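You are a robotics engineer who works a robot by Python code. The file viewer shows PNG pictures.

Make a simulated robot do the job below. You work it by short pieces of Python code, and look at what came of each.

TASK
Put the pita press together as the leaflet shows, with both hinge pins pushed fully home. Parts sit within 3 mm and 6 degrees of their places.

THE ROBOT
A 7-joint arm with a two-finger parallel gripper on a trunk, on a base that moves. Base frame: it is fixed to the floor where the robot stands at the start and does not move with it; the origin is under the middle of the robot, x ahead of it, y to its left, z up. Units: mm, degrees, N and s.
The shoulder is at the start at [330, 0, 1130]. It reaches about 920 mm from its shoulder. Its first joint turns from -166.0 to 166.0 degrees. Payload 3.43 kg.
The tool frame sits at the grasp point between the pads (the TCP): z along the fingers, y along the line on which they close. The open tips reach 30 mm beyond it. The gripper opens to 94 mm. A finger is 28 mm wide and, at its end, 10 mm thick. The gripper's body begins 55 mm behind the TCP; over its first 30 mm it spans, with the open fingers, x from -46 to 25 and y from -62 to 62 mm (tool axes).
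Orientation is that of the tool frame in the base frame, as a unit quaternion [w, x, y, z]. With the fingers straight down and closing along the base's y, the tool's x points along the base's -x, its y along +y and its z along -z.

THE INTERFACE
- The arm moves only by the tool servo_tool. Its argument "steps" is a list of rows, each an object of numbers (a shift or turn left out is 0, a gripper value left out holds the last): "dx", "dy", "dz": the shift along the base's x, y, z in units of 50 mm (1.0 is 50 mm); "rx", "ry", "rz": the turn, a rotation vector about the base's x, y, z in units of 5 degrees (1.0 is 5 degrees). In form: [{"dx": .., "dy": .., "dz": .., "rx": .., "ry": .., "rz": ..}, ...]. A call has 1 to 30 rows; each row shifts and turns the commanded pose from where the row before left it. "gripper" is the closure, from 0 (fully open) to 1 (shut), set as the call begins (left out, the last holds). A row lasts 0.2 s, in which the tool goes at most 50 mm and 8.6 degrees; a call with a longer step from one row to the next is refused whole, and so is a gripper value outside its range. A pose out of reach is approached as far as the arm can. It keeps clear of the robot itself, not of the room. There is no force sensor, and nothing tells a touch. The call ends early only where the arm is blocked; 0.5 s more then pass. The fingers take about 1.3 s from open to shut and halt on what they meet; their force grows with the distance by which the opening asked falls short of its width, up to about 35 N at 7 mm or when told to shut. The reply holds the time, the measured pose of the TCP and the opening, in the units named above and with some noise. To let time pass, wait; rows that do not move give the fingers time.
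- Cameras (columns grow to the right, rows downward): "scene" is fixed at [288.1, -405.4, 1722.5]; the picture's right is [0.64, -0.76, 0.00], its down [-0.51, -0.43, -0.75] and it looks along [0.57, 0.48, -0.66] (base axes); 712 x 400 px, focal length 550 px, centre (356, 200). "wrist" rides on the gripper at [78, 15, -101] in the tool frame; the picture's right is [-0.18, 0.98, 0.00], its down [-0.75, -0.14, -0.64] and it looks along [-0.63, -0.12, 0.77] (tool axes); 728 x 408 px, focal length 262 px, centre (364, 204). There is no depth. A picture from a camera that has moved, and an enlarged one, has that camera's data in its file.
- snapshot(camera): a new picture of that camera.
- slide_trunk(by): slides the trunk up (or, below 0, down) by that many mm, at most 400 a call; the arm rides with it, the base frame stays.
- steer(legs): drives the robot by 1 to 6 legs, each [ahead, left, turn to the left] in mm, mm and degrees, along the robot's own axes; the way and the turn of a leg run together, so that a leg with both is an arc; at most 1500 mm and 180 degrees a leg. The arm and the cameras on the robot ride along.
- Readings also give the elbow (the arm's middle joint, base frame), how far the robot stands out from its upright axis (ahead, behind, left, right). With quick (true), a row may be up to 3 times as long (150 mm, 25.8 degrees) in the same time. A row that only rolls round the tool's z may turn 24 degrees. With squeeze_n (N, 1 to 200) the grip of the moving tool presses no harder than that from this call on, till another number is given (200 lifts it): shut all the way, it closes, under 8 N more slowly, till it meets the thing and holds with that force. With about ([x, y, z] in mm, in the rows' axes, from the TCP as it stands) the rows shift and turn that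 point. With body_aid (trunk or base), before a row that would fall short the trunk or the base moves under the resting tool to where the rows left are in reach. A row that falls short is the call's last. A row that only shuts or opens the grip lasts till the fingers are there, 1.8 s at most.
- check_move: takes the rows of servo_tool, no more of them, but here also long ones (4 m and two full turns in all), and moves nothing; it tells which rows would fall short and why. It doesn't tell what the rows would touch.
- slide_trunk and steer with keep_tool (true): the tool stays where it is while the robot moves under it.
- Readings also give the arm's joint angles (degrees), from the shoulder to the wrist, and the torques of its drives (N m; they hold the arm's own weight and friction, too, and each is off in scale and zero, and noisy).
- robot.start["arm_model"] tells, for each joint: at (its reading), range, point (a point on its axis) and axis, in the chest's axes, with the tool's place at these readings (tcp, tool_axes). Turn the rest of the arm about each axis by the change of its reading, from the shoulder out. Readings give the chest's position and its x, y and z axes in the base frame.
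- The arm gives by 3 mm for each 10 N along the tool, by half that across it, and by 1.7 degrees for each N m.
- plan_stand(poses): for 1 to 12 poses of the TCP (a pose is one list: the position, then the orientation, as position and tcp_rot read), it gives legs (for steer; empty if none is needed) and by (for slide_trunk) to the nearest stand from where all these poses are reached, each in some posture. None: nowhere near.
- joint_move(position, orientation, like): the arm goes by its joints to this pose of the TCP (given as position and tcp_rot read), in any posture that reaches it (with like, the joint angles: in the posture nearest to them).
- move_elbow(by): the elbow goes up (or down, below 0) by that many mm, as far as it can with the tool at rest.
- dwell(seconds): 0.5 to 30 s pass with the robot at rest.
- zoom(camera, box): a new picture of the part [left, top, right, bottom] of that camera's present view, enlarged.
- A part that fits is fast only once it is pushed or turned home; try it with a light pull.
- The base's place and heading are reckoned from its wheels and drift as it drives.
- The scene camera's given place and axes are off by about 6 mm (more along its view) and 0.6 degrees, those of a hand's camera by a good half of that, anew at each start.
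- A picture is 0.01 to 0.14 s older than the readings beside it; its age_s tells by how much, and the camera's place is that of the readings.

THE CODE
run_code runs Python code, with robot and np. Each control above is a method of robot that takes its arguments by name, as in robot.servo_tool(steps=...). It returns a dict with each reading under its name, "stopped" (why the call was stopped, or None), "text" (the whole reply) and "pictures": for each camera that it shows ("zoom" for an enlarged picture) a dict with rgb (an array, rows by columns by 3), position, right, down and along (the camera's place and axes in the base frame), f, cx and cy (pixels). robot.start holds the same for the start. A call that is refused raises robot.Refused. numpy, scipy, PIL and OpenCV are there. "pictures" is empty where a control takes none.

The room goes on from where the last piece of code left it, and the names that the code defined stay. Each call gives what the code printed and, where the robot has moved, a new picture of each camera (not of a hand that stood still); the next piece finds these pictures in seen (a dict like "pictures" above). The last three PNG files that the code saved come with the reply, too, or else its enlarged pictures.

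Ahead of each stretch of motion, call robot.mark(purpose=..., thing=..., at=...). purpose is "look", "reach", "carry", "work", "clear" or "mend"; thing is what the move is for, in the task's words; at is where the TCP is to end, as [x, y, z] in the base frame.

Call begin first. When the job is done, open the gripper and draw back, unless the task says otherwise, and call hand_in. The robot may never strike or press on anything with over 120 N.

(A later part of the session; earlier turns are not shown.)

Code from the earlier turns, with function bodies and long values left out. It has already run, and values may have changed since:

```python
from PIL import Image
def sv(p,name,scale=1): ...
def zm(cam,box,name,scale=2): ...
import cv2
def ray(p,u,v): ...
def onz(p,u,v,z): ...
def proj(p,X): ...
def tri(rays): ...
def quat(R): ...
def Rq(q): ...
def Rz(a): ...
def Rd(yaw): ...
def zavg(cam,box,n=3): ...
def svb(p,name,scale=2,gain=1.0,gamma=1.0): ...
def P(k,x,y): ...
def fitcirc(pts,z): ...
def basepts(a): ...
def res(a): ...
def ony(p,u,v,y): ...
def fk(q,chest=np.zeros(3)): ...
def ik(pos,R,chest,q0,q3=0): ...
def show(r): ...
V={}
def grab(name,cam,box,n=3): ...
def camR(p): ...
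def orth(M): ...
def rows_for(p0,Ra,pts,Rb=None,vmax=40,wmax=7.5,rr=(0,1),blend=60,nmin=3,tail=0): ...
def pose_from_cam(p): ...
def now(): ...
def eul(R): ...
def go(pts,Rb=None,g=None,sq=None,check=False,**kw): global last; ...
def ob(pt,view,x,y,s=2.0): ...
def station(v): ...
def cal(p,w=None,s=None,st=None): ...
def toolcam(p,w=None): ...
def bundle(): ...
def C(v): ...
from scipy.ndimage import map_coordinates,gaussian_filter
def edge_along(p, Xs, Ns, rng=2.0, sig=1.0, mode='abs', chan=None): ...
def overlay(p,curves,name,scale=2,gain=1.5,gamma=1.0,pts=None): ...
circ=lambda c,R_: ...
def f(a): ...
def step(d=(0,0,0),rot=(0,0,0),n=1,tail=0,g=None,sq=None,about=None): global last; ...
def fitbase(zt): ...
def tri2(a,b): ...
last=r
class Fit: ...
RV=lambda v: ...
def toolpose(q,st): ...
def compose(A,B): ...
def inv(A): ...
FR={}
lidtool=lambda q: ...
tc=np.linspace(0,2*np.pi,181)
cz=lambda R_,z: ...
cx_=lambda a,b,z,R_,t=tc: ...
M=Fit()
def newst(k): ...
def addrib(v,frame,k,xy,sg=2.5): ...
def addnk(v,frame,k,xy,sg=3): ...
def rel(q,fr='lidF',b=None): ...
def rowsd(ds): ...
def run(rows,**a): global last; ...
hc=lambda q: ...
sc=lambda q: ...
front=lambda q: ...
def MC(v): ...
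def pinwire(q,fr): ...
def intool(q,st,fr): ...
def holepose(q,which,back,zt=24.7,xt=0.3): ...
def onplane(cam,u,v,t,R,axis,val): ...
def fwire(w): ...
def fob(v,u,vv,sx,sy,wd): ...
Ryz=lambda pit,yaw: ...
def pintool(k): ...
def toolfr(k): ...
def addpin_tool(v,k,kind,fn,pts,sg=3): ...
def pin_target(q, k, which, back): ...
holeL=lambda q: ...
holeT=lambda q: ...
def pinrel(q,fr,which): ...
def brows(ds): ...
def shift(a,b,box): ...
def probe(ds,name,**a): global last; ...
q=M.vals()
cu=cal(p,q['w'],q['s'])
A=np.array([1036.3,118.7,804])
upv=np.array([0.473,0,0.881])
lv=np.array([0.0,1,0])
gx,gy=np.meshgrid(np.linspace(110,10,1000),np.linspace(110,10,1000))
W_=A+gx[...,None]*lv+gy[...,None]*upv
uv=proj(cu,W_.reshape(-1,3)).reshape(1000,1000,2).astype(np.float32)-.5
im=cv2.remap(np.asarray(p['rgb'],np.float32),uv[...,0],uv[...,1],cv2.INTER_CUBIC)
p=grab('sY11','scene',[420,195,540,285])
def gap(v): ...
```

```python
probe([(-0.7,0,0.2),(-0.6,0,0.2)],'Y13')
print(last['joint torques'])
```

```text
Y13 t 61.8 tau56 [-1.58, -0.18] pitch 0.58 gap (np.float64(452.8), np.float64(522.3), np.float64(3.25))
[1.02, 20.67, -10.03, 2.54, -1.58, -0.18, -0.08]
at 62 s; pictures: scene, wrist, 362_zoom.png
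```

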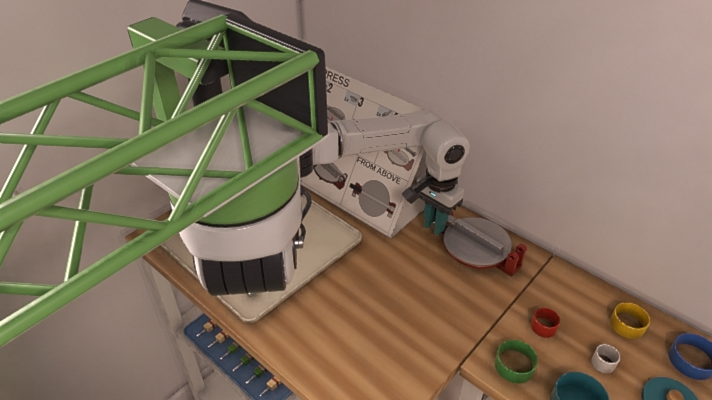

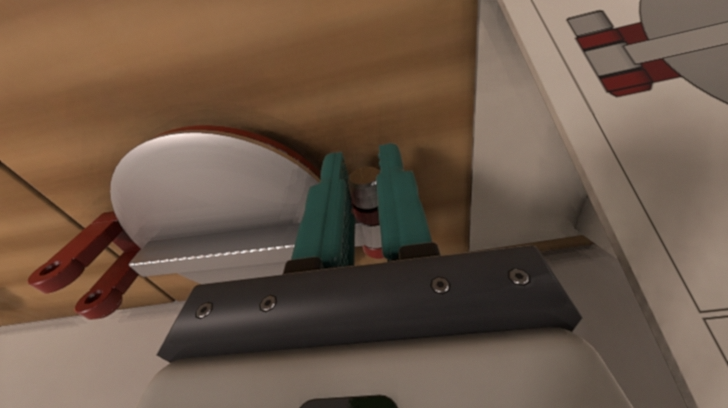

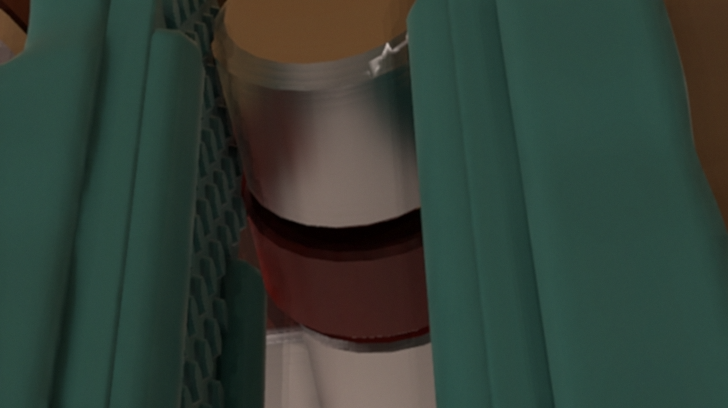

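```python
robot.mark(purpose='work',thing='push the first hinge pin fully home',at=[1110,49,853])
probe([(1.0,0,0),(0.9,0,0)],'Y14')
robot.mark(purpose='clear',thing='first hinge pin',at=[1095,48,900])
r=run([dict(dx=0.0)],gripper=0.745)
grab('Y15','wrist',[340,175,400,235],1);print(gap('Y15'));svb(V['Y15'],'b.png',2,2.2,0.8)
M.p('vp',[925,482,815.5,15,0],[50,50,50,10,0.5]);FR['levT']=lambda q:(q['vp'][:3],Ryz(q['vp'][4],q['vp'][3]))
for k,v in dict(bw=7,bh=8,Lv=228,Rv=11,Lb2=160).items(): M.p(k,v,5)
def baredge(sy,sz,bev=0.25): return lambda q:[[-250,sy*(q['bw']-bev),sz*(q['bh']-bev)],[0,sy*(q['bw']-bev),sz*(q['bh']-bev)]]
hcyl=lambda q:([-220,0,0],[-170,0,0],q['Rv'])
for v,xy in dict(lever=(972,86),B3=(757,738),J2=(1168,742)).items(): M.add(v,'pt','levT',lambda q:[0,-q['wn'],0],xy,3)
M.add('lever','cv','levT',baredge(1,1),[(513,503),(700,288),(878,79)],3);M.add('lever','cv','levT',baredge(-1,1),[(563,520),(750,299),(928,90)],4)
M.add('B3','cv','levT',baredge(1,1),[(801,5),(826,350),(851,675)],3);M.add('B3','cv','levT',baredge(-1,1),[(705,30),(745,380),(780,700)],5);M.add('B3','cv','levT',baredge(-1,-1),[(660,20),(705,350),(749,680)],3)
M.add('J2','cv','levT',baredge(1,1),[(1372,400),(1273,730)],3);M.add('J2','cv','levT',baredge(-1,1),[(1280,410),(1210,745)],5);M.add('J2','cv','levT',baredge(-1,-1),[(1219,380),(1170,705)],3)
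M.add('A2','cv','levT',baredge(1,1),[(777,352),(990,725)],5)
for v,xy in dict(lever=(358,745),J2=(1378,73),A2=(630,135)).items(): M.add(v,'pt','levT',lambda q:[-q['Lv'],0,0],xy,4)
M.add('lever','cyl','levT',hcyl,[(400,622),(500,655)],4);M.add('J2','cyl','levT',hcyl,[(1232,230),(1420,260)],4);M.add('A2','cyl','levT',hcyl,[(640,260),(728,225)],4)
q=M.solve();M.rep('vp','bw','bh','Lv','Rv','pL')
def levwire(q,fr):
    t,R=FR[fr](q);cy=lambda y,r:np.stack([r*np.cos(tc),y+0*tc,r*np.sin(tc)],1)
    cs=[np.array(baredge(a,b,0)(q))*[0.64,1,1] for a in(-1,1) for b in(-1,1)]+[cy(-10,11),cy(10,11),cy(-10,5.25),cx_(-q['Lv'],0,0,q['Rv']),cx_(-160,0,0,q['Rv'])]
    return [t+c@R.T for c in cs]
overlay(MC('lever'),levwire(q,'levT'),'a.png',gain=1.4)
```

```text
Y14 t 62.4 tau56 [-1.5, 0.46] pitch 0.58 gap (np.float64(453.1), np.float64(512.8), np.float64(2.79))
t 63.3 pos [1112.5, 48.2, 854.3] rot [-0.003, 0.028, 1.0, -0.001] w 23.7 stopped None
  q [-45.7, 71.3, 91.0, 72.4, -72.6, -83.7, -24.6] tau [-0.09, 19.6, -9.93, 1.47, -0.81, -0.07, -0.1] elbow [836.1, 222.6, 1107.6] base [236.4, -0.9, 0.1] chest [566.4, 0.4, 1227.5]
  cam-pose [1113.29   47.31  854.19] [-0.13  0.26 -3.17]
(np.float64(415.7), np.float64(471.7), np.float64(2.61))
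rms 0.46 n 703
    B1 pt tool [1093.  548.] [ 0.8 -6.5]
    J2 pt levT [1378.   73.] [-10.    0.2]
vp [927.23 480.45 813.76  18.02  -0.13] [1.16 1.05 1.32 0.2  0.26]
bw [6.97] [0.18]
bh [6.54] [0.29]
Lv [227.42] [1.35]
Rv [9.96] [0.29]
pL [701.7  306.57 814.72  -2.71] [0.52 0.39 0.9  0.2 ]
at 63 s; pictures: scene, wrist, b.png, a.png
```

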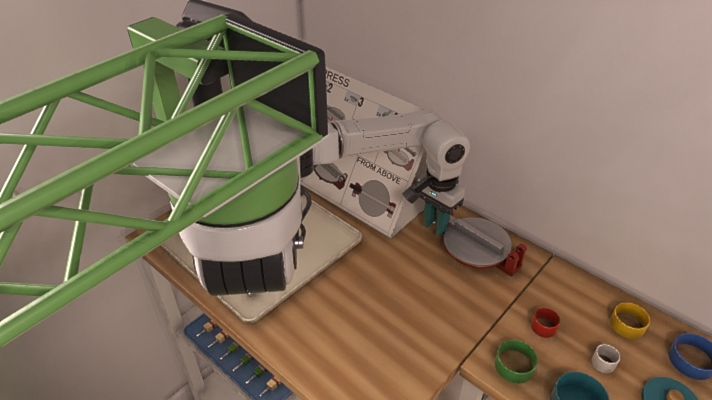

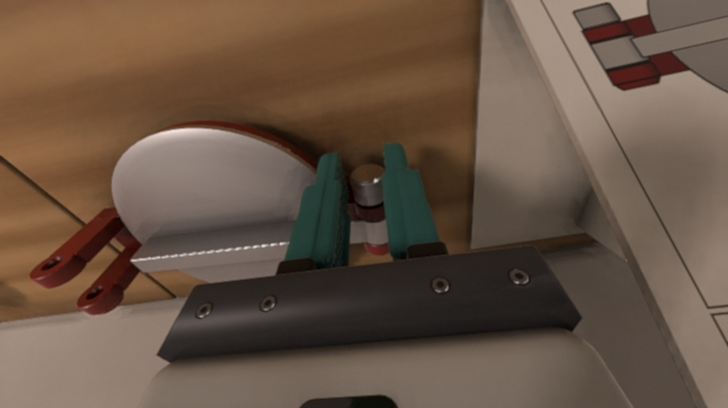

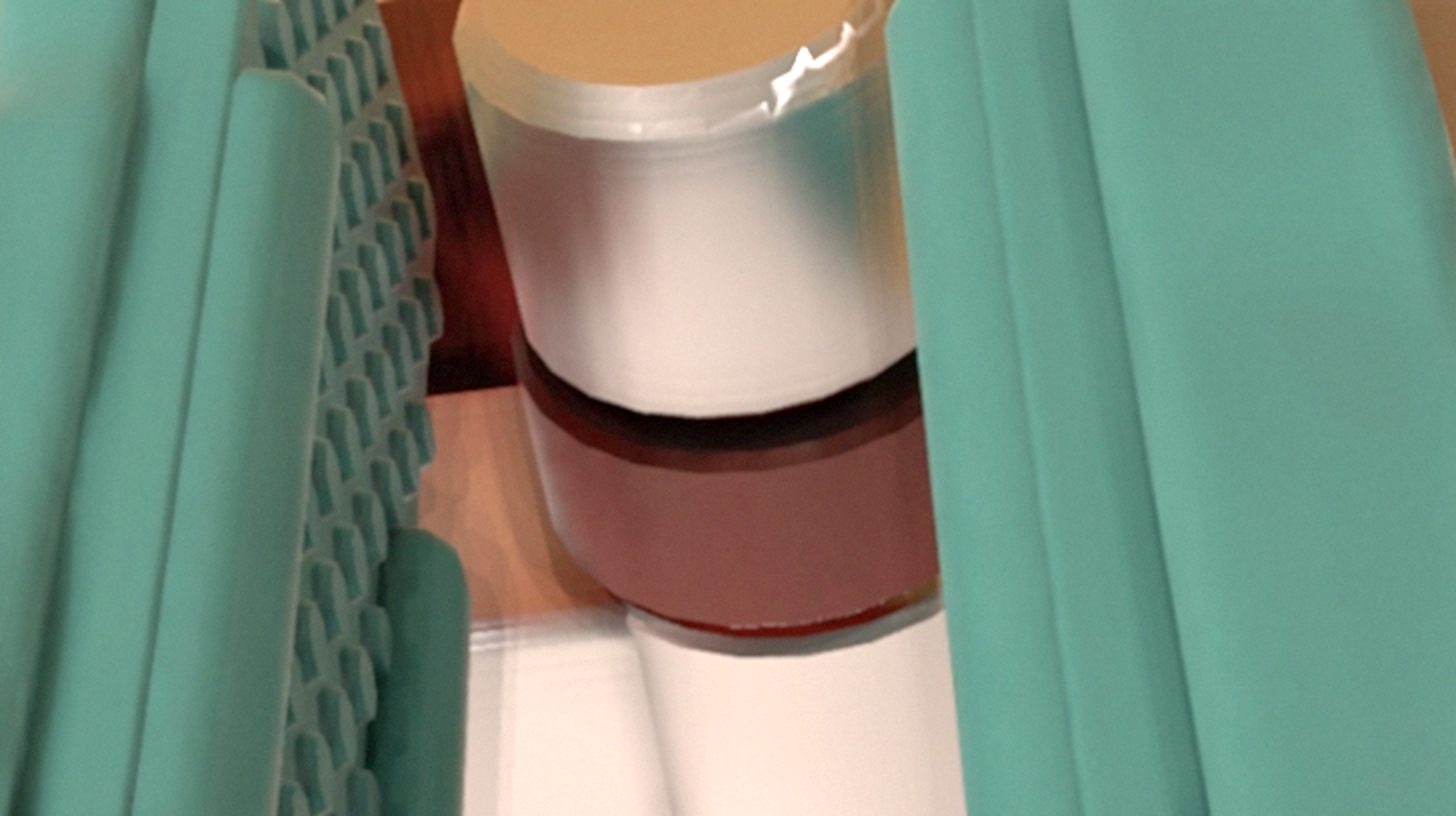

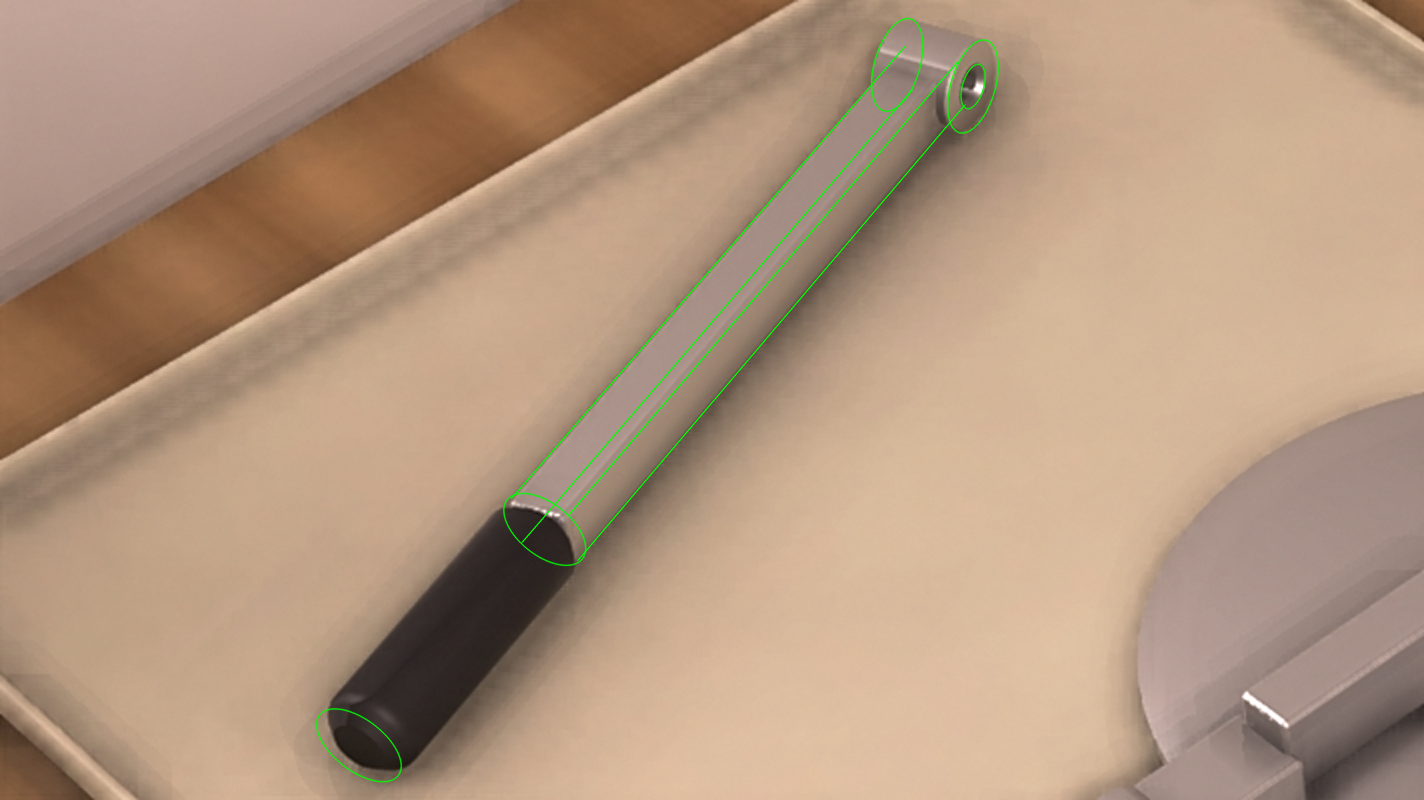

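```python
gl=np.array([927.2,480.5,0])-108*Rz(18)[:,0]
path=[[1103,48,895],[960,70,905],[gl[0],gl[1],900],[gl[0],gl[1],862]]
p0,Ra=now();rows=rows_for(p0,Ra,path,Rd(18),rr=(0.2,0.9),vmax=38,blend=50)
c=robot.check_move(steps=rows);print(len(rows),c['text'],gl)
if 'every row' in c['text']:
    robot.mark(purpose='reach',thing='lever',at=[824,447,838])
    r=run(rows)
    p=grab('a0','wrist',None)
    p=grab('a1','wrist',[250,0,470,270]);svb(p,'a.png',2,1.7)
    p=grab('sa','scene',[420,195,540,285]);svb(p,'b.png',2,1.5,0.8)
    p=grab('sa2','scene',[420,200,470,245]);svb(p,'c.png',2,1.5,0.8)
```

```text
21 every row is in reach [824.48589624 447.12616461   0.        ]
t 67.7 pos [822.4, 449.8, 860.7] rot [-0.001, -0.154, 0.988, 0.001] w 23.7 stopped None
  q [-104.6, 75.6, 97.7, 81.2, -76.6, -80.5, 3.7] tau [-0.1, 19.65, -9.7, 1.32, -0.74, -0.15, -0.11] elbow [511.8, 358.2, 1128.5] base [236.4, -0.9, 0.1] chest [567.0, 0.9, 1226.9]
  cam-pose [823.53 448.06 861.09] [ 0.15  0.2  17.84]
at 68 s; pictures: scene, wrist, a.png, b.png, c.png
```

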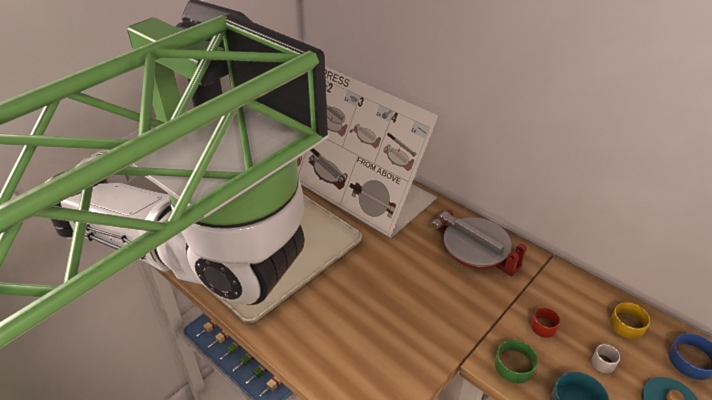

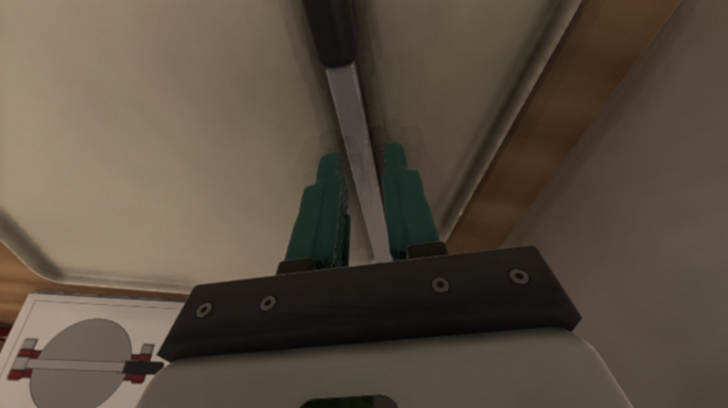

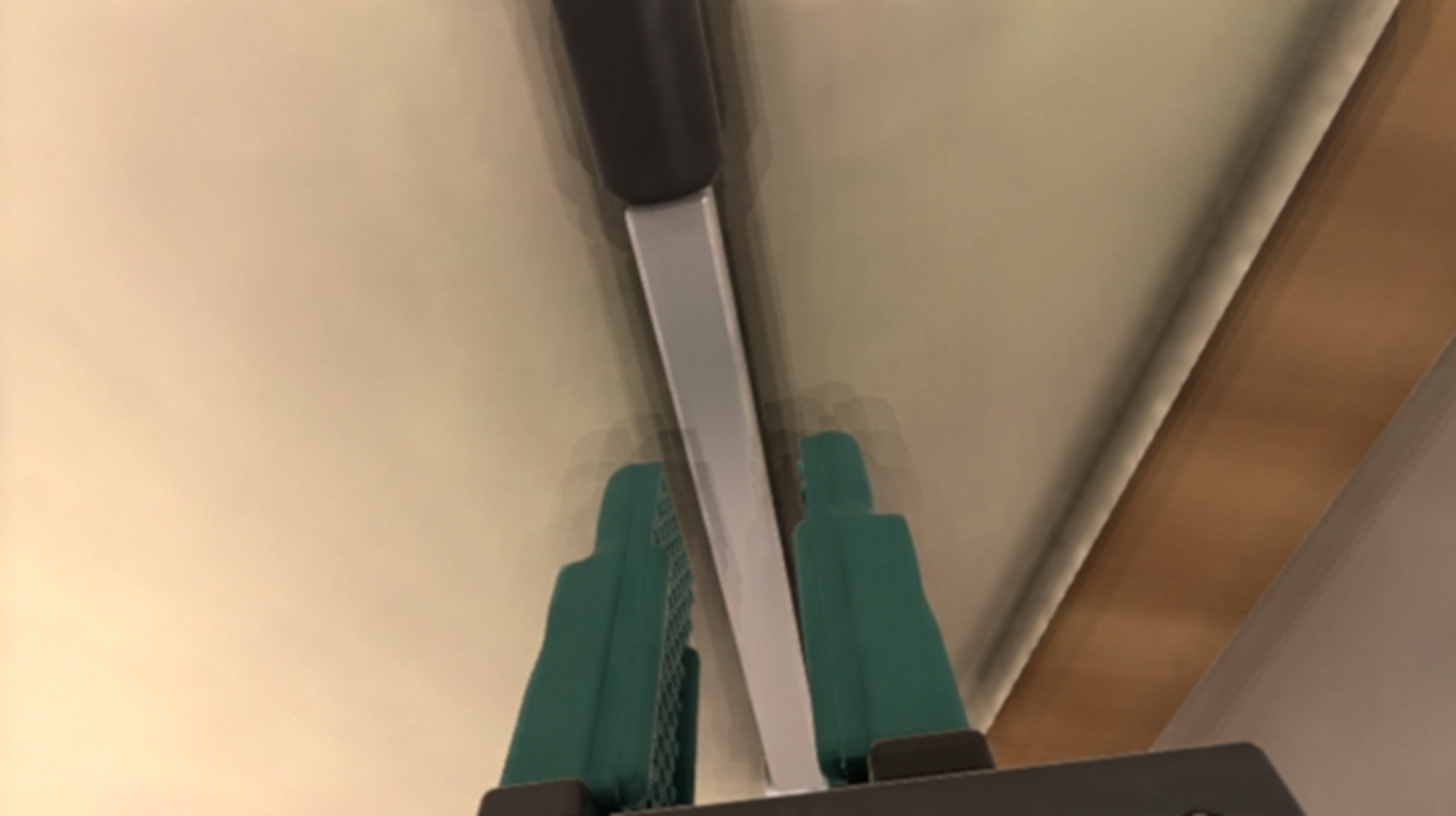

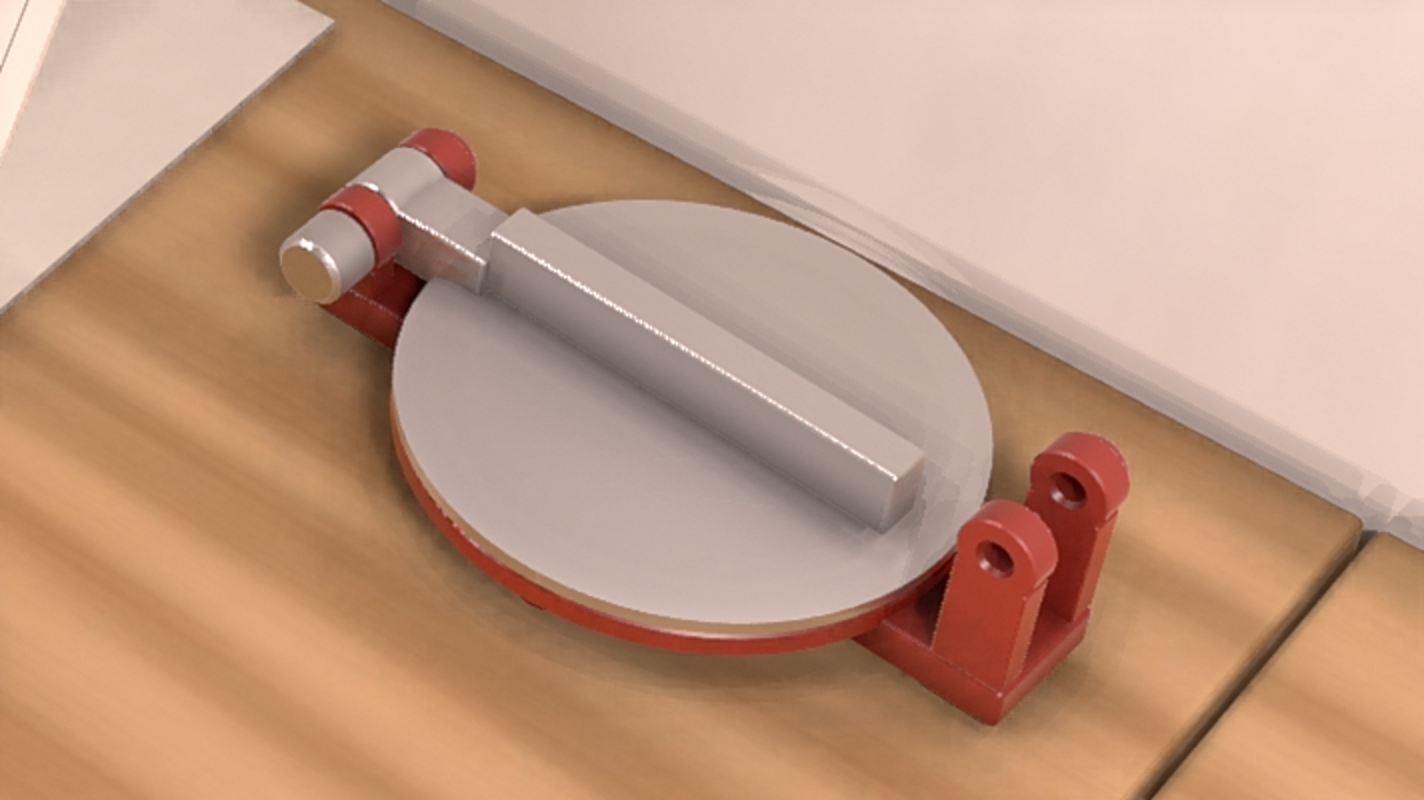

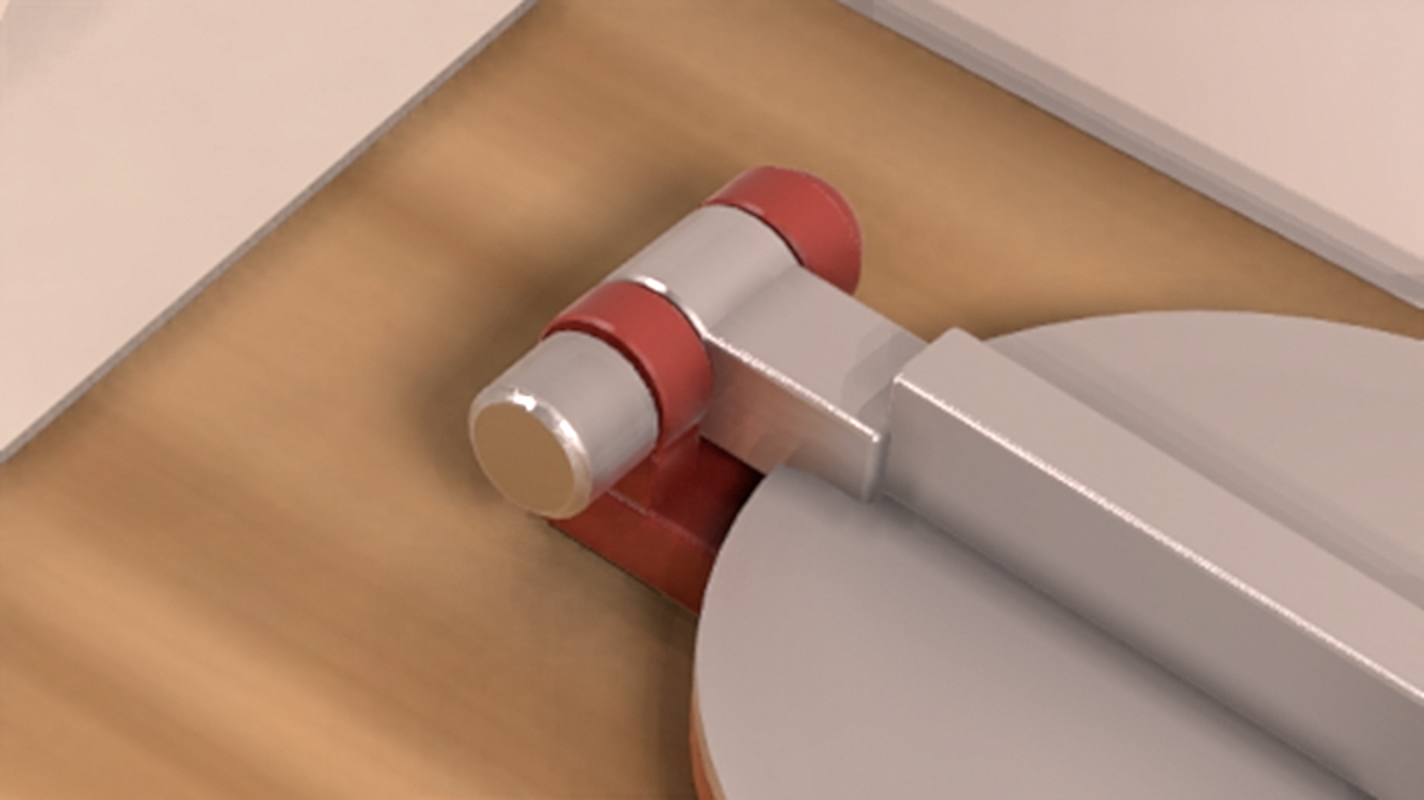

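```python
p=grab('a2','wrist',[305,45,385,110]);svb(p,'a.png',2,2.2)
p=grab('a3','wrist',[345,215,415,270]);svb(p,'b.png',2,2.2)
newst('a')
M.add('a1','cv','levT',baredge(-1,1),[(626,215),(690,470),(767,775)],2.5)
M.add('a1','cv','levT',baredge(1,-1),[(713,195),(762,440),(801,650)],2.5)
M.add('a1','cyl','levT',hcyl,[(556,20),(598,165),(703,20),(720,140)],3)
for v,xy,sy in [('a1',(627,209),-1),('a1',(707,196),1),('lever',(513,503),1),('lever',(563,519),-1),('A2',(718,378),-1),('A2',(772,353),1)]:
    M.add(v,'pt','levT',lambda q,sy=sy:[-q['Lb2'],sy*(q['bw']-.45),q['bh']-.45],xy,3.5)
M.extra.append(lambda q:(q['vp'][2]-q['Re']+0.2-(q['pL'][2]-10))/0.6)
q=M.solve();M.rep('vp','bw','bh','Lv','Rv','Lb2','sta','hr')
def levin(q):
    A=compose(inv(toolpose(q,'a')),FR['levT'](q));return np.r_[A[0]+A[1]@[-108,0,0],np.degrees(A[1][1:,0])]
print(*M.err(levin))
```

```text
rms 0.47 n 732
    B1 pt tool [1093.  548.] [ 0.9 -6.8]
    J2 pt levT [1378.   73.] [-9.8  0.4]
vp [926.17 479.29 815.16  17.96   0.02] [0.93 0.7  1.01 0.14 0.17]
bw [7.07] [0.13]
bh [6.39] [0.26]
Lv [226.59] [1.03]
Rv [10.16] [0.16]
Lb2 [160.31] [0.94]
sta [ 0.18  0.47 -0.26  0.   -0.01 -0.04] [0.56 0.48 0.77 0.12 0.12 0.11]
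hr [26.33] [0.42]
[ 0.89 -2.46 45.71  0.17 -0.21] [1.02 0.22 1.21 0.15 0.21]
at 68 s; pictures: a.png, b.png
```

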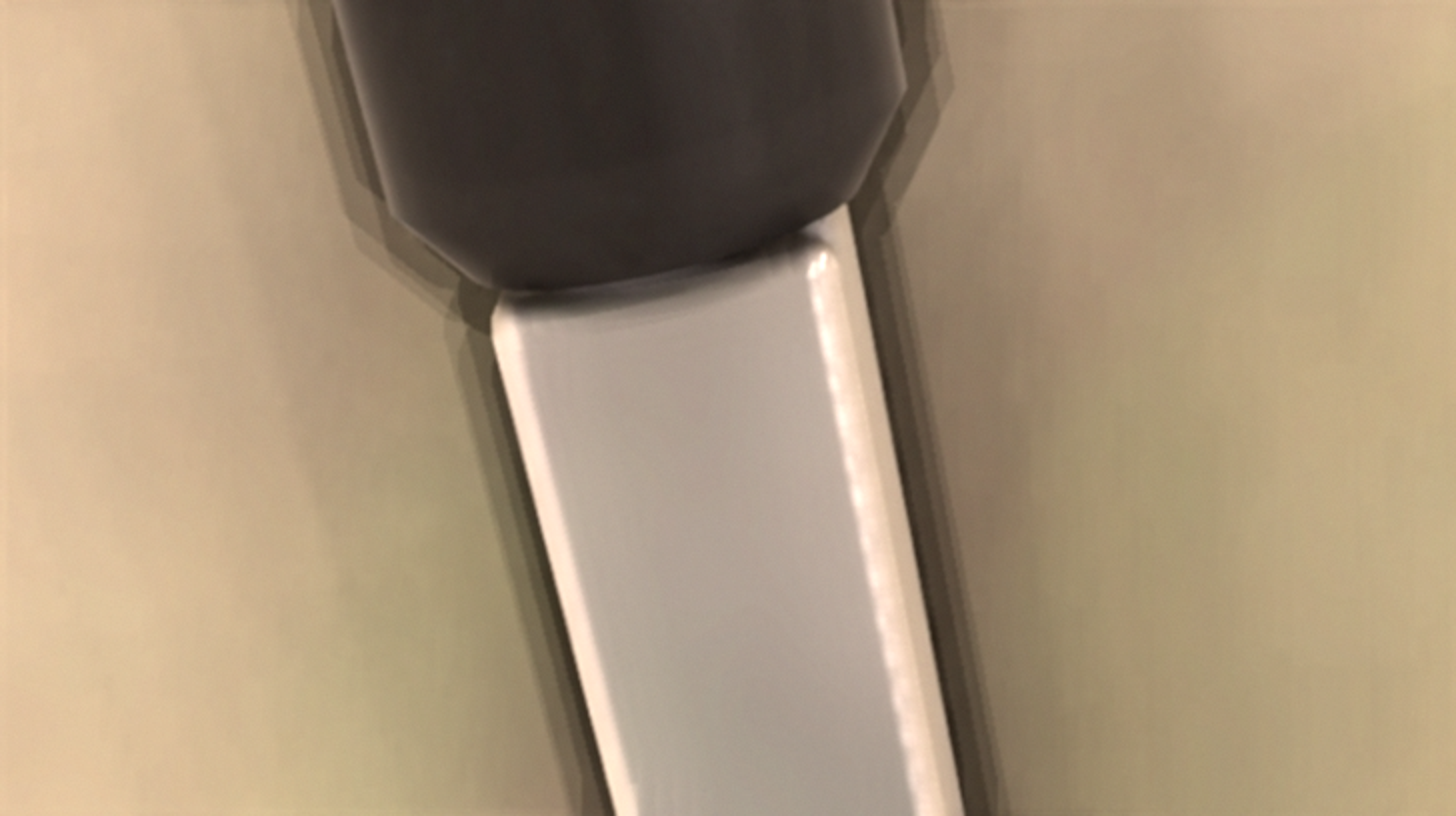

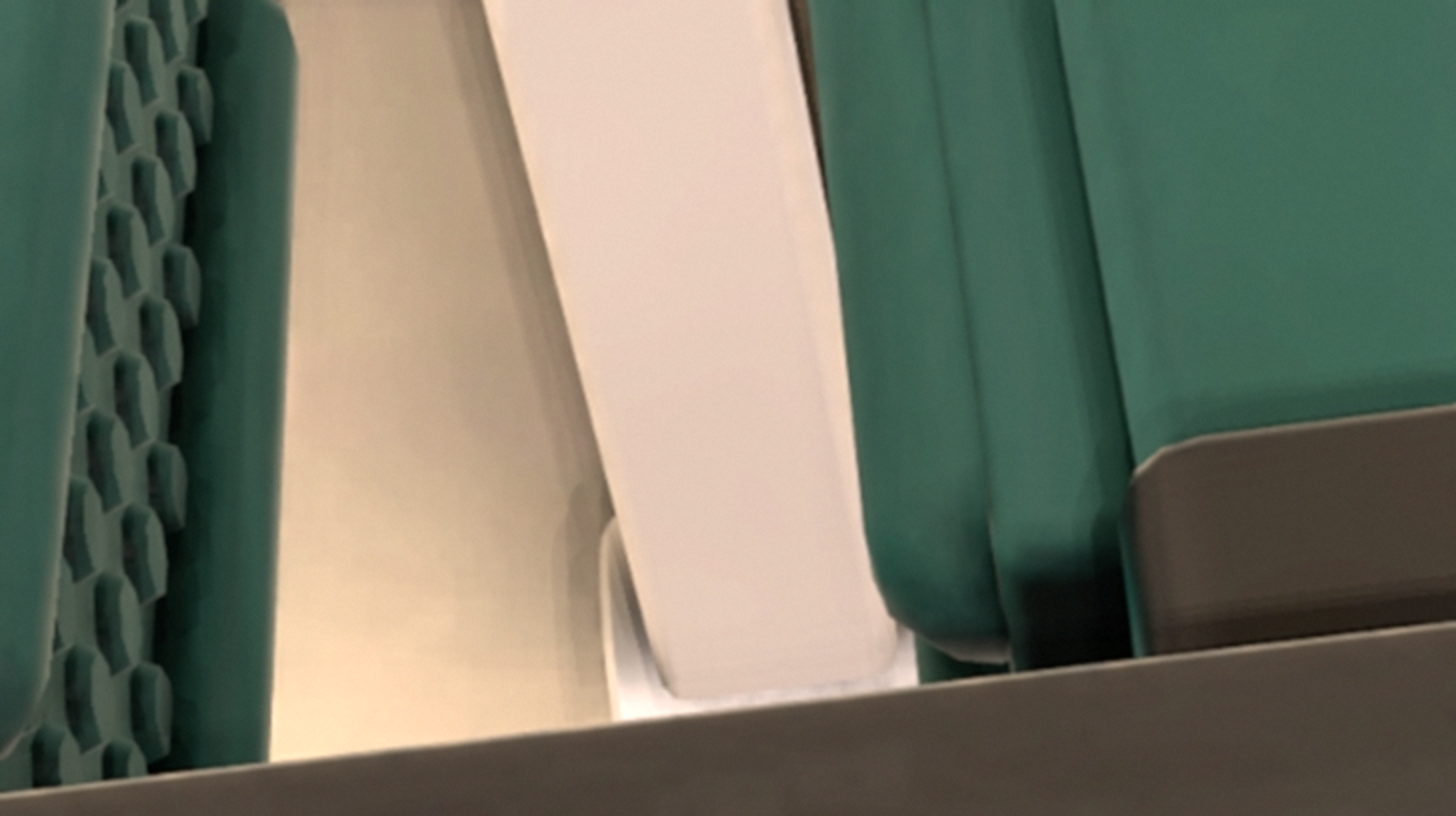

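```python
dl_=Rz(18)@np.array([-0.5,-2.45,0])
r=run(rowsd([dl_*.5+[0,0,-2.5],dl_*.5+[0,0,-6],(0,0,-7),(0,0,-5.2),(0,0,-2.5)]))
r=run([dict(dx=0.0)]*2,gripper=1.0,squeeze_n=32)
p=grab('b1','wrist',[250,0,470,270]);svb(p,'a.png',2,1.9)
```

```text
t 69.3 pos [823.4, 446.7, 838.3] rot [-0.001, -0.154, 0.988, 0.001] w 23.7 stopped None
  q [-104.0, 74.1, 99.6, 79.6, -75.5, -78.2, 3.9] tau [1.07, 18.1, -10.06, 0.76, -0.74, -0.02, -0.02] elbow [515.6, 353.5, 1118.7] base [236.4, -0.9, 0.1] chest [567.1, 0.6, 1228.1]
  cam-pose [823.94 447.18 838.08] [ 0.22  0.19 17.61]
t 70.5 pos [824.3, 446.6, 836.2] rot [-0.001, -0.154, 0.988, 0.001] w 13.2 stopped None
  q [-104.0, 74.1, 99.6, 79.5, -75.5, -78.1, 4.0] tau [0.45, 19.25, -9.89, 0.54, -0.81, -0.22, -0.05] elbow [515.6, 353.5, 1118.7] base [236.4, -0.9, 0.1] chest [567.2, 0.6, 1228.1]
  cam-pose [824.11 445.92 837.41] [ 0.08  0.12 17.79]
at 71 s; pictures: scene, wrist, a.png
```

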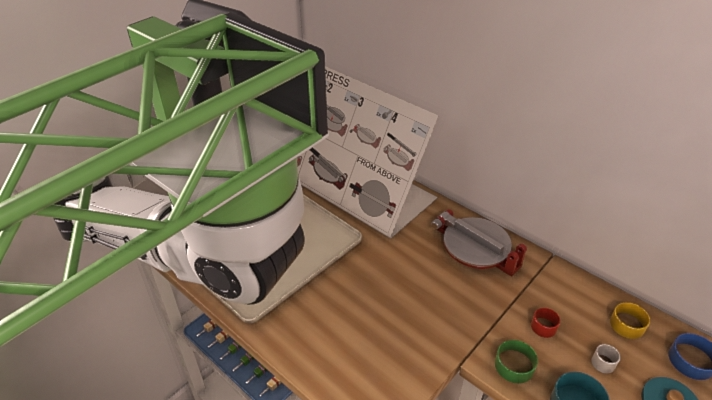

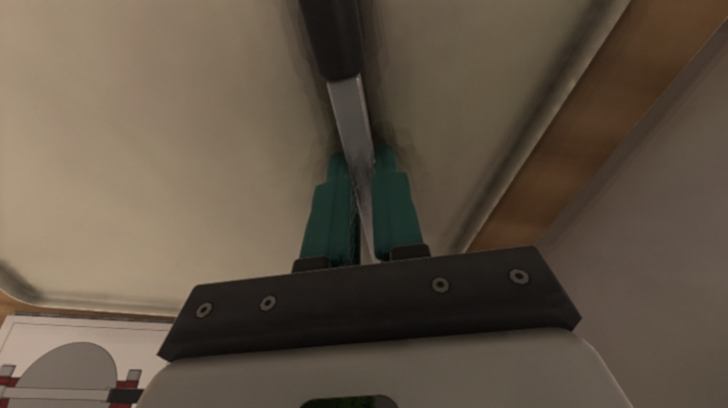

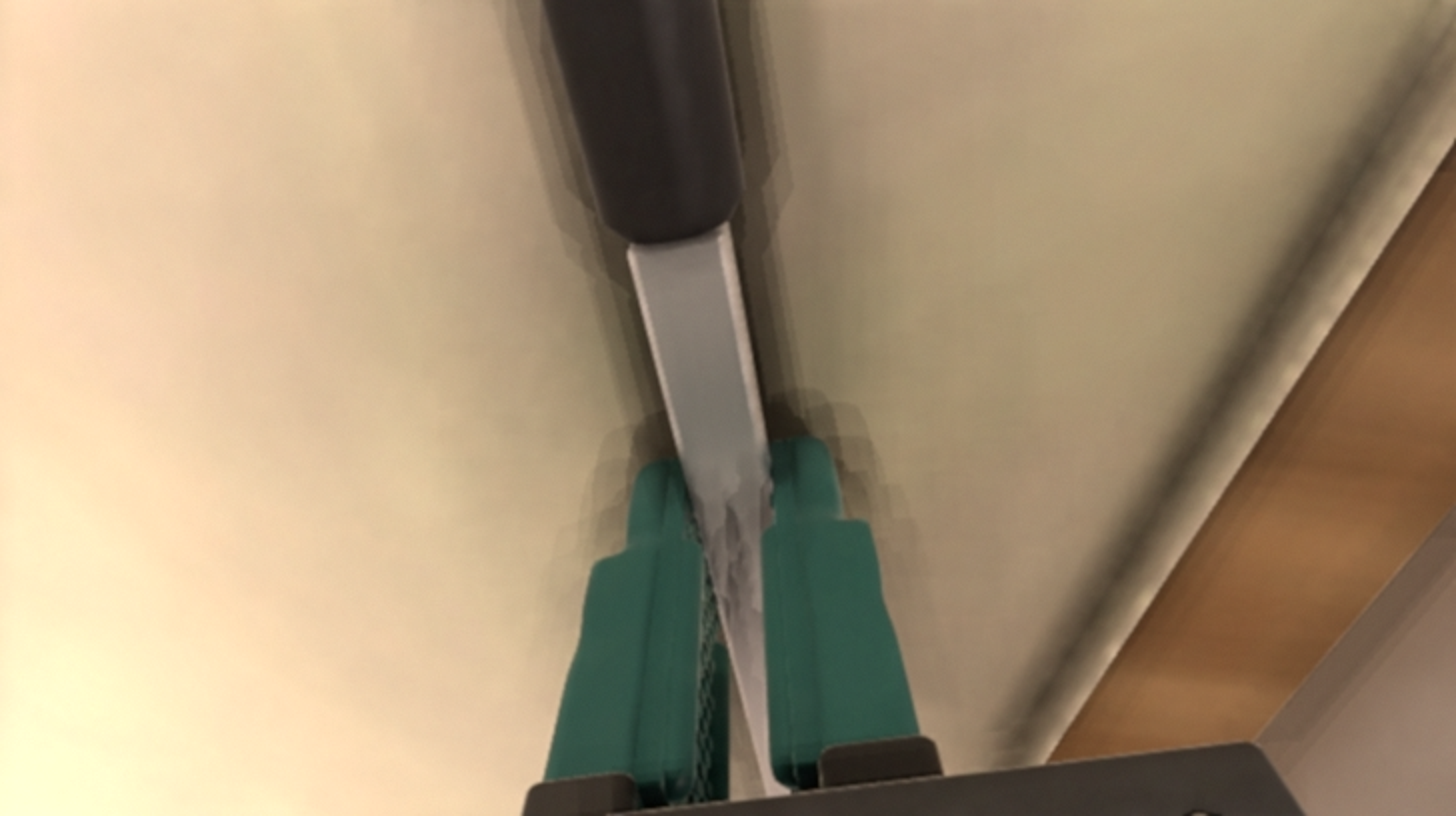

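```python
robot.mark(purpose='carry',thing='lever onto the press, eye into the tall fork',at=[1141,-37,879])
r=run(rowsd([(0,0,2),(0,0,4),(0,0,5),(0,0,3)]))
p=grab('c1','wrist',[250,0,470,270]);svb(p,'a.png',2,1.9)
print('lever in hand',shift('b1','c1',[610,180,740,290]))
p=grab('sc3','scene',[495,238,535,280]);svb(p,'b.png',2,1.6,0.8)
print('tall',shift('tall','sc3',[600,300,760,440]),shift('tall','sc3',[750,160,900,290]),'low',shift('sK','sa',[400,125,480,175]))
```

```text
t 71.7 pos [824.4, 447.0, 852.4] rot [-0.001, -0.154, 0.988, 0.001] w 13.2 stopped None
  q [-104.3, 75.0, 98.7, 80.7, -76.1, -79.4, 3.5] tau [-0.08, 19.21, -10.65, 1.01, -0.9, -0.09, -0.04] elbow [515.2, 356.1, 1128.4] base [236.4, -0.9, 0.1] chest [567.2, 0.6, 1228.1]
  cam-pose [824.12 445.09 850.39] [ 0.27  0.18 17.71]
lever in hand [0.16 0.18 0.97]
tall [-5.18 -0.44  0.99] [-1.96  2.01  0.99] low [ 7.08 -3.72  0.94]
at 72 s; pictures: scene, wrist, a.png, b.png
```

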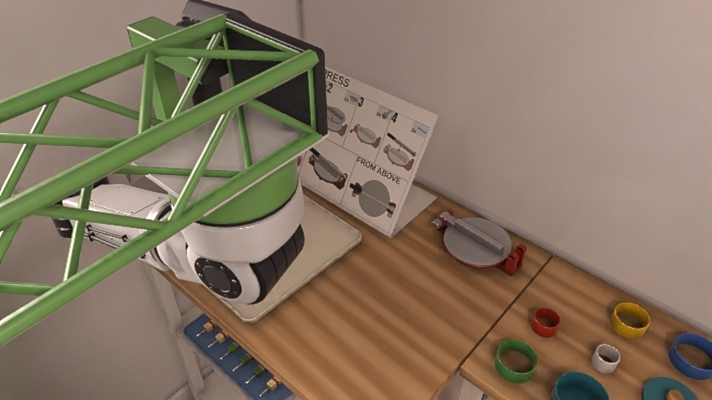

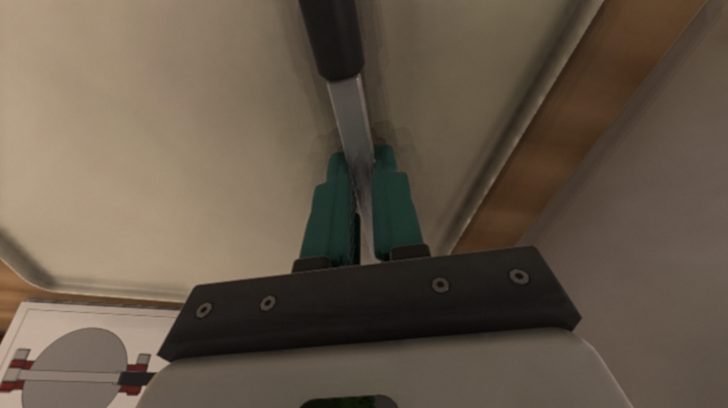

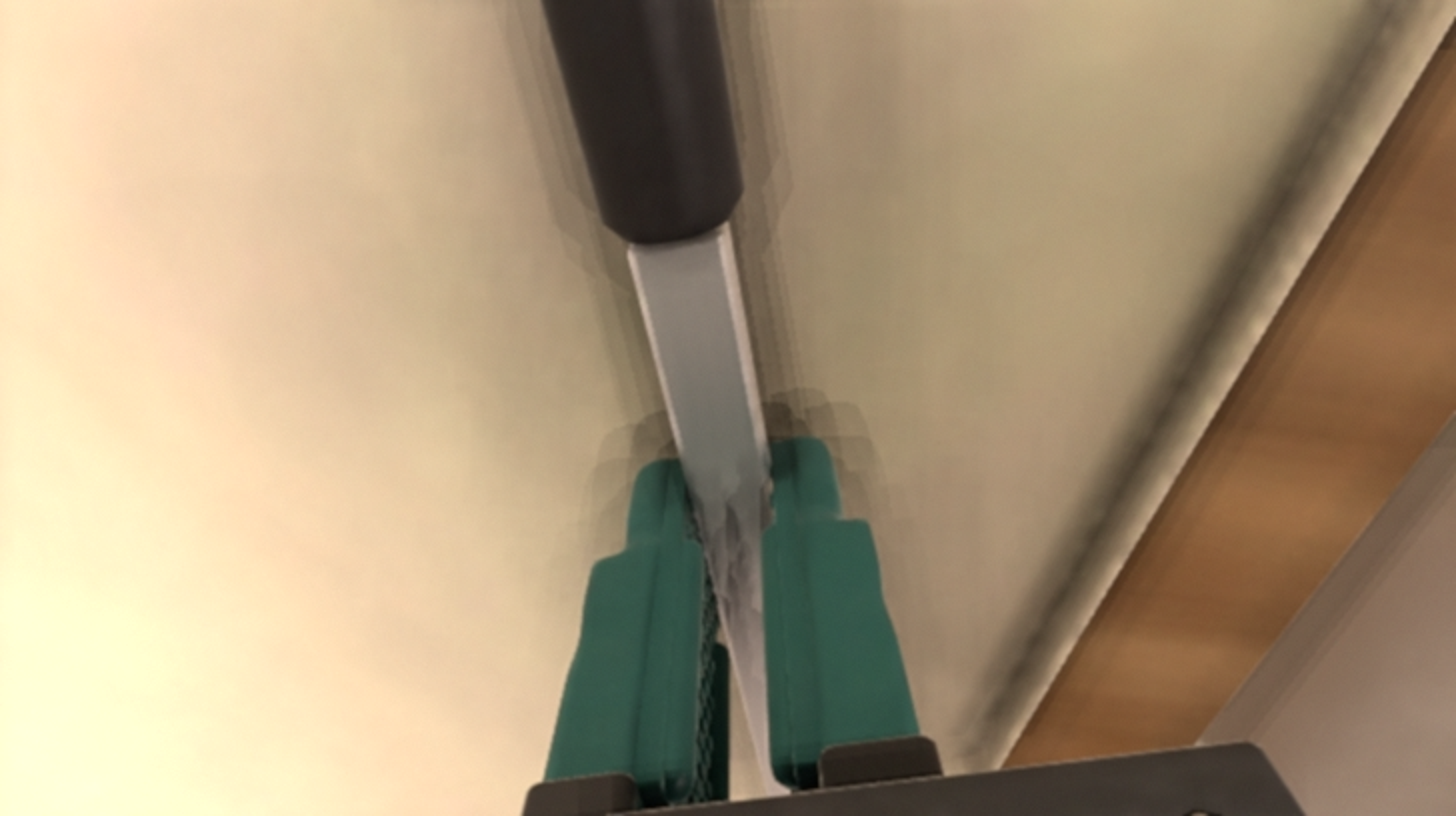

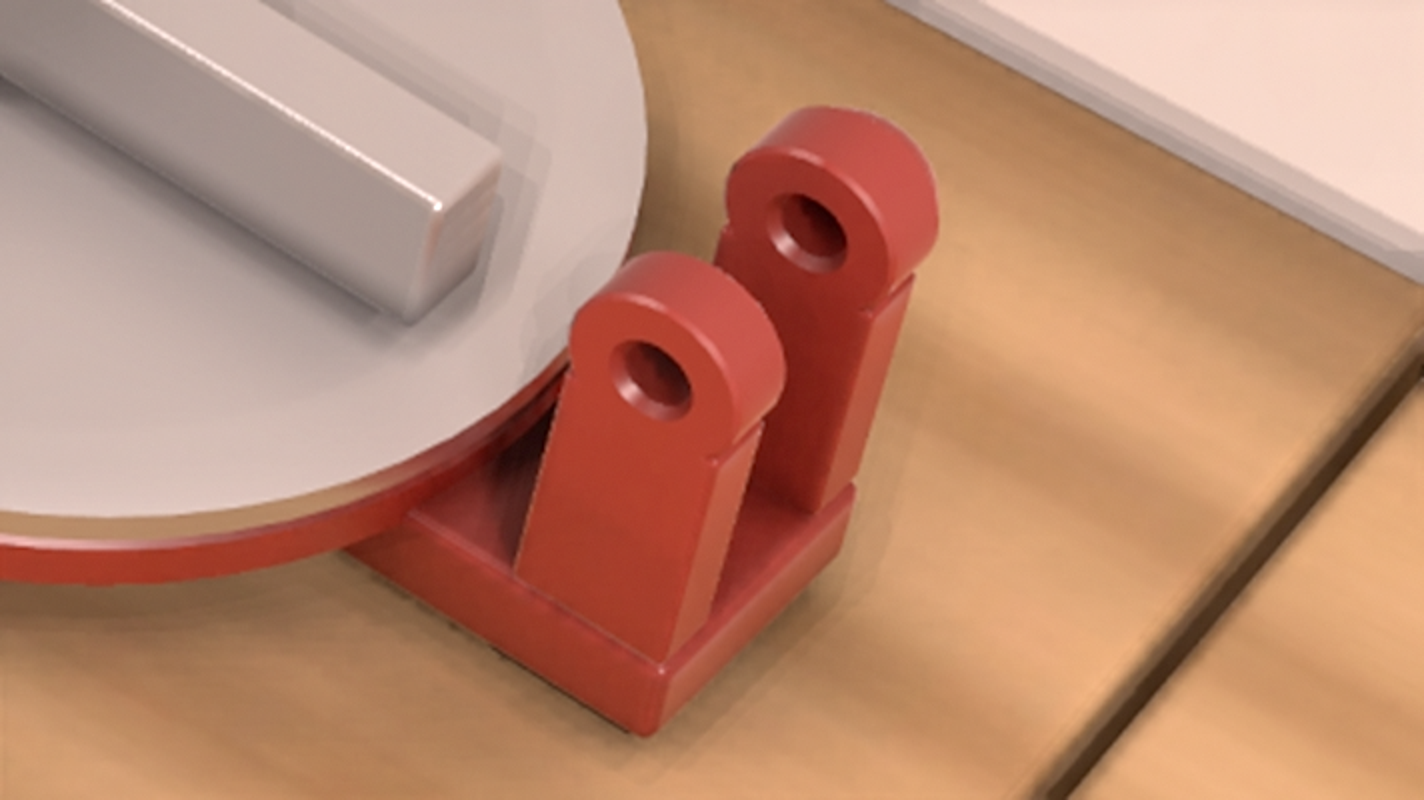

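```python
M.p('db',[1,0,-0.6],5);FR['base2']=lambda q:(q['bp'][:3]+[q['db'][0],q['db'][1],0],Rz(q['bp'][3]+q['db'][2]))
def diffobs(view,fa,fb,fn,d,sg):
    def f(q):
        cam=M.cam(view,q);A=FR[fa](q);B=FR[fb](q);x=np.array(fn(q),float)
        return ((proj(cam,B[0]+B[1]@x)-proj(cam,A[0]+A[1]@x))*2-d)/sg
    M.extra.append(f)
diffobs('tall','base','base2',lambda q:[-q['wb'],-q['L'],q['ht']],[-5.18,-0.44],0.7)
diffobs('tall','base','base2',lambda q:[q['gi'],-q['L'],q['ht']],[-1.96,2.01],0.7)
diffobs('sK','base','base2',lambda q:[18,q['L'],q['hl']+6],[7.08,-3.72],0.7)
M.p('vt',[-108,0,22.5,0,0],[3,1,2,.7,.4])
def addlev_tool(v,kind,fn,pts,sg=3): M.add(v,kind,'tool',toolfr('vt')(fn,kind),pts,sg)
addlev_tool('c1','pt',lambda q:[-q['Lb2'],-(q['bw']-.45),q['bh']-.45],(631,250),3.5);addlev_tool('c1','pt',lambda q:[-q['Lb2'],(q['bw']-.45),q['bh']-.45],(722,233),3.5)
addlev_tool('c1','cv',baredge(-1,1),[(629,262),(678,450),(764,780)],2.5);addlev_tool('c1','cv',baredge(1,-1),[(729,235),(766,440)],2.5)
addlev_tool('c1','cyl',hcyl,[(546,20),(596,195),(716,20),(742,175)],3)
q=M.solve();M.rep('db','vt','vp')
RLB=Rz(-90)
def lev_target(q,dz):
    return compose(compose(FR['base2'](q),(np.array([0,-q['L'],q['ht']+dz]),RLB)),inv(pintool('vt')(q)))
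tg,Rg_=lev_target(q,28);print(tg,eul(Rg_))
path=[[826,440,890],[935,30,912],[1120,-45,925],list(tg)]
p0,Ra=now();rows=rows_for(p0,Ra,path,Rg_,rr=(0.06,0.86),vmax=38,blend=90)
# clearance of the lever ends from the leaflet face/edge along the path
X_=p0.copy();R_=Ra.copy();mn=1e9
for w_ in rows:
    X_=X_+50*np.array([w_['dx'],w_['dy'],w_['dz']]);R_=RV(5*np.array([w_['rx'],w_['ry'],w_['rz']]))@R_
    for e in ([-119,0,22],[119,0,22],[100,15,-100]):
        Pp=X_+R_@e;xf=1036+(Pp[2]-804)*0.537
        d=(xf-Pp[0])*0.88 if Pp[1]>118 else np.hypot(max(xf-Pp[0],0)*0.88,118-Pp[1]);mn=min(mn,d)
c=robot.check_move(steps=rows);print(len(rows),c['text'],'min leaflet clearance',mn)
```

```text
rms 0.47 n 759
    B1 pt tool [1093.  548.] [ 0.9 -6.8]
    J2 pt levT [1378.   73.] [-9.9  0.4]
db [ 1.11  0.04 -0.89] [0.12 0.05 0.07]
vt [-107.38    0.09   22.67   -0.01    0.01] [1.02 0.55 1.53 0.2  0.37]
vp [926.22 479.31 815.16  17.96   0.01] [0.9  0.69 0.99 0.14 0.17]
[1140.87463489  -37.10410468  907.60761858] [  0.     0.01 -94.49]
30 every row is in reach min leaflet clearance 26.044897326329995
at 72 s; pictures: scene, wrist
```

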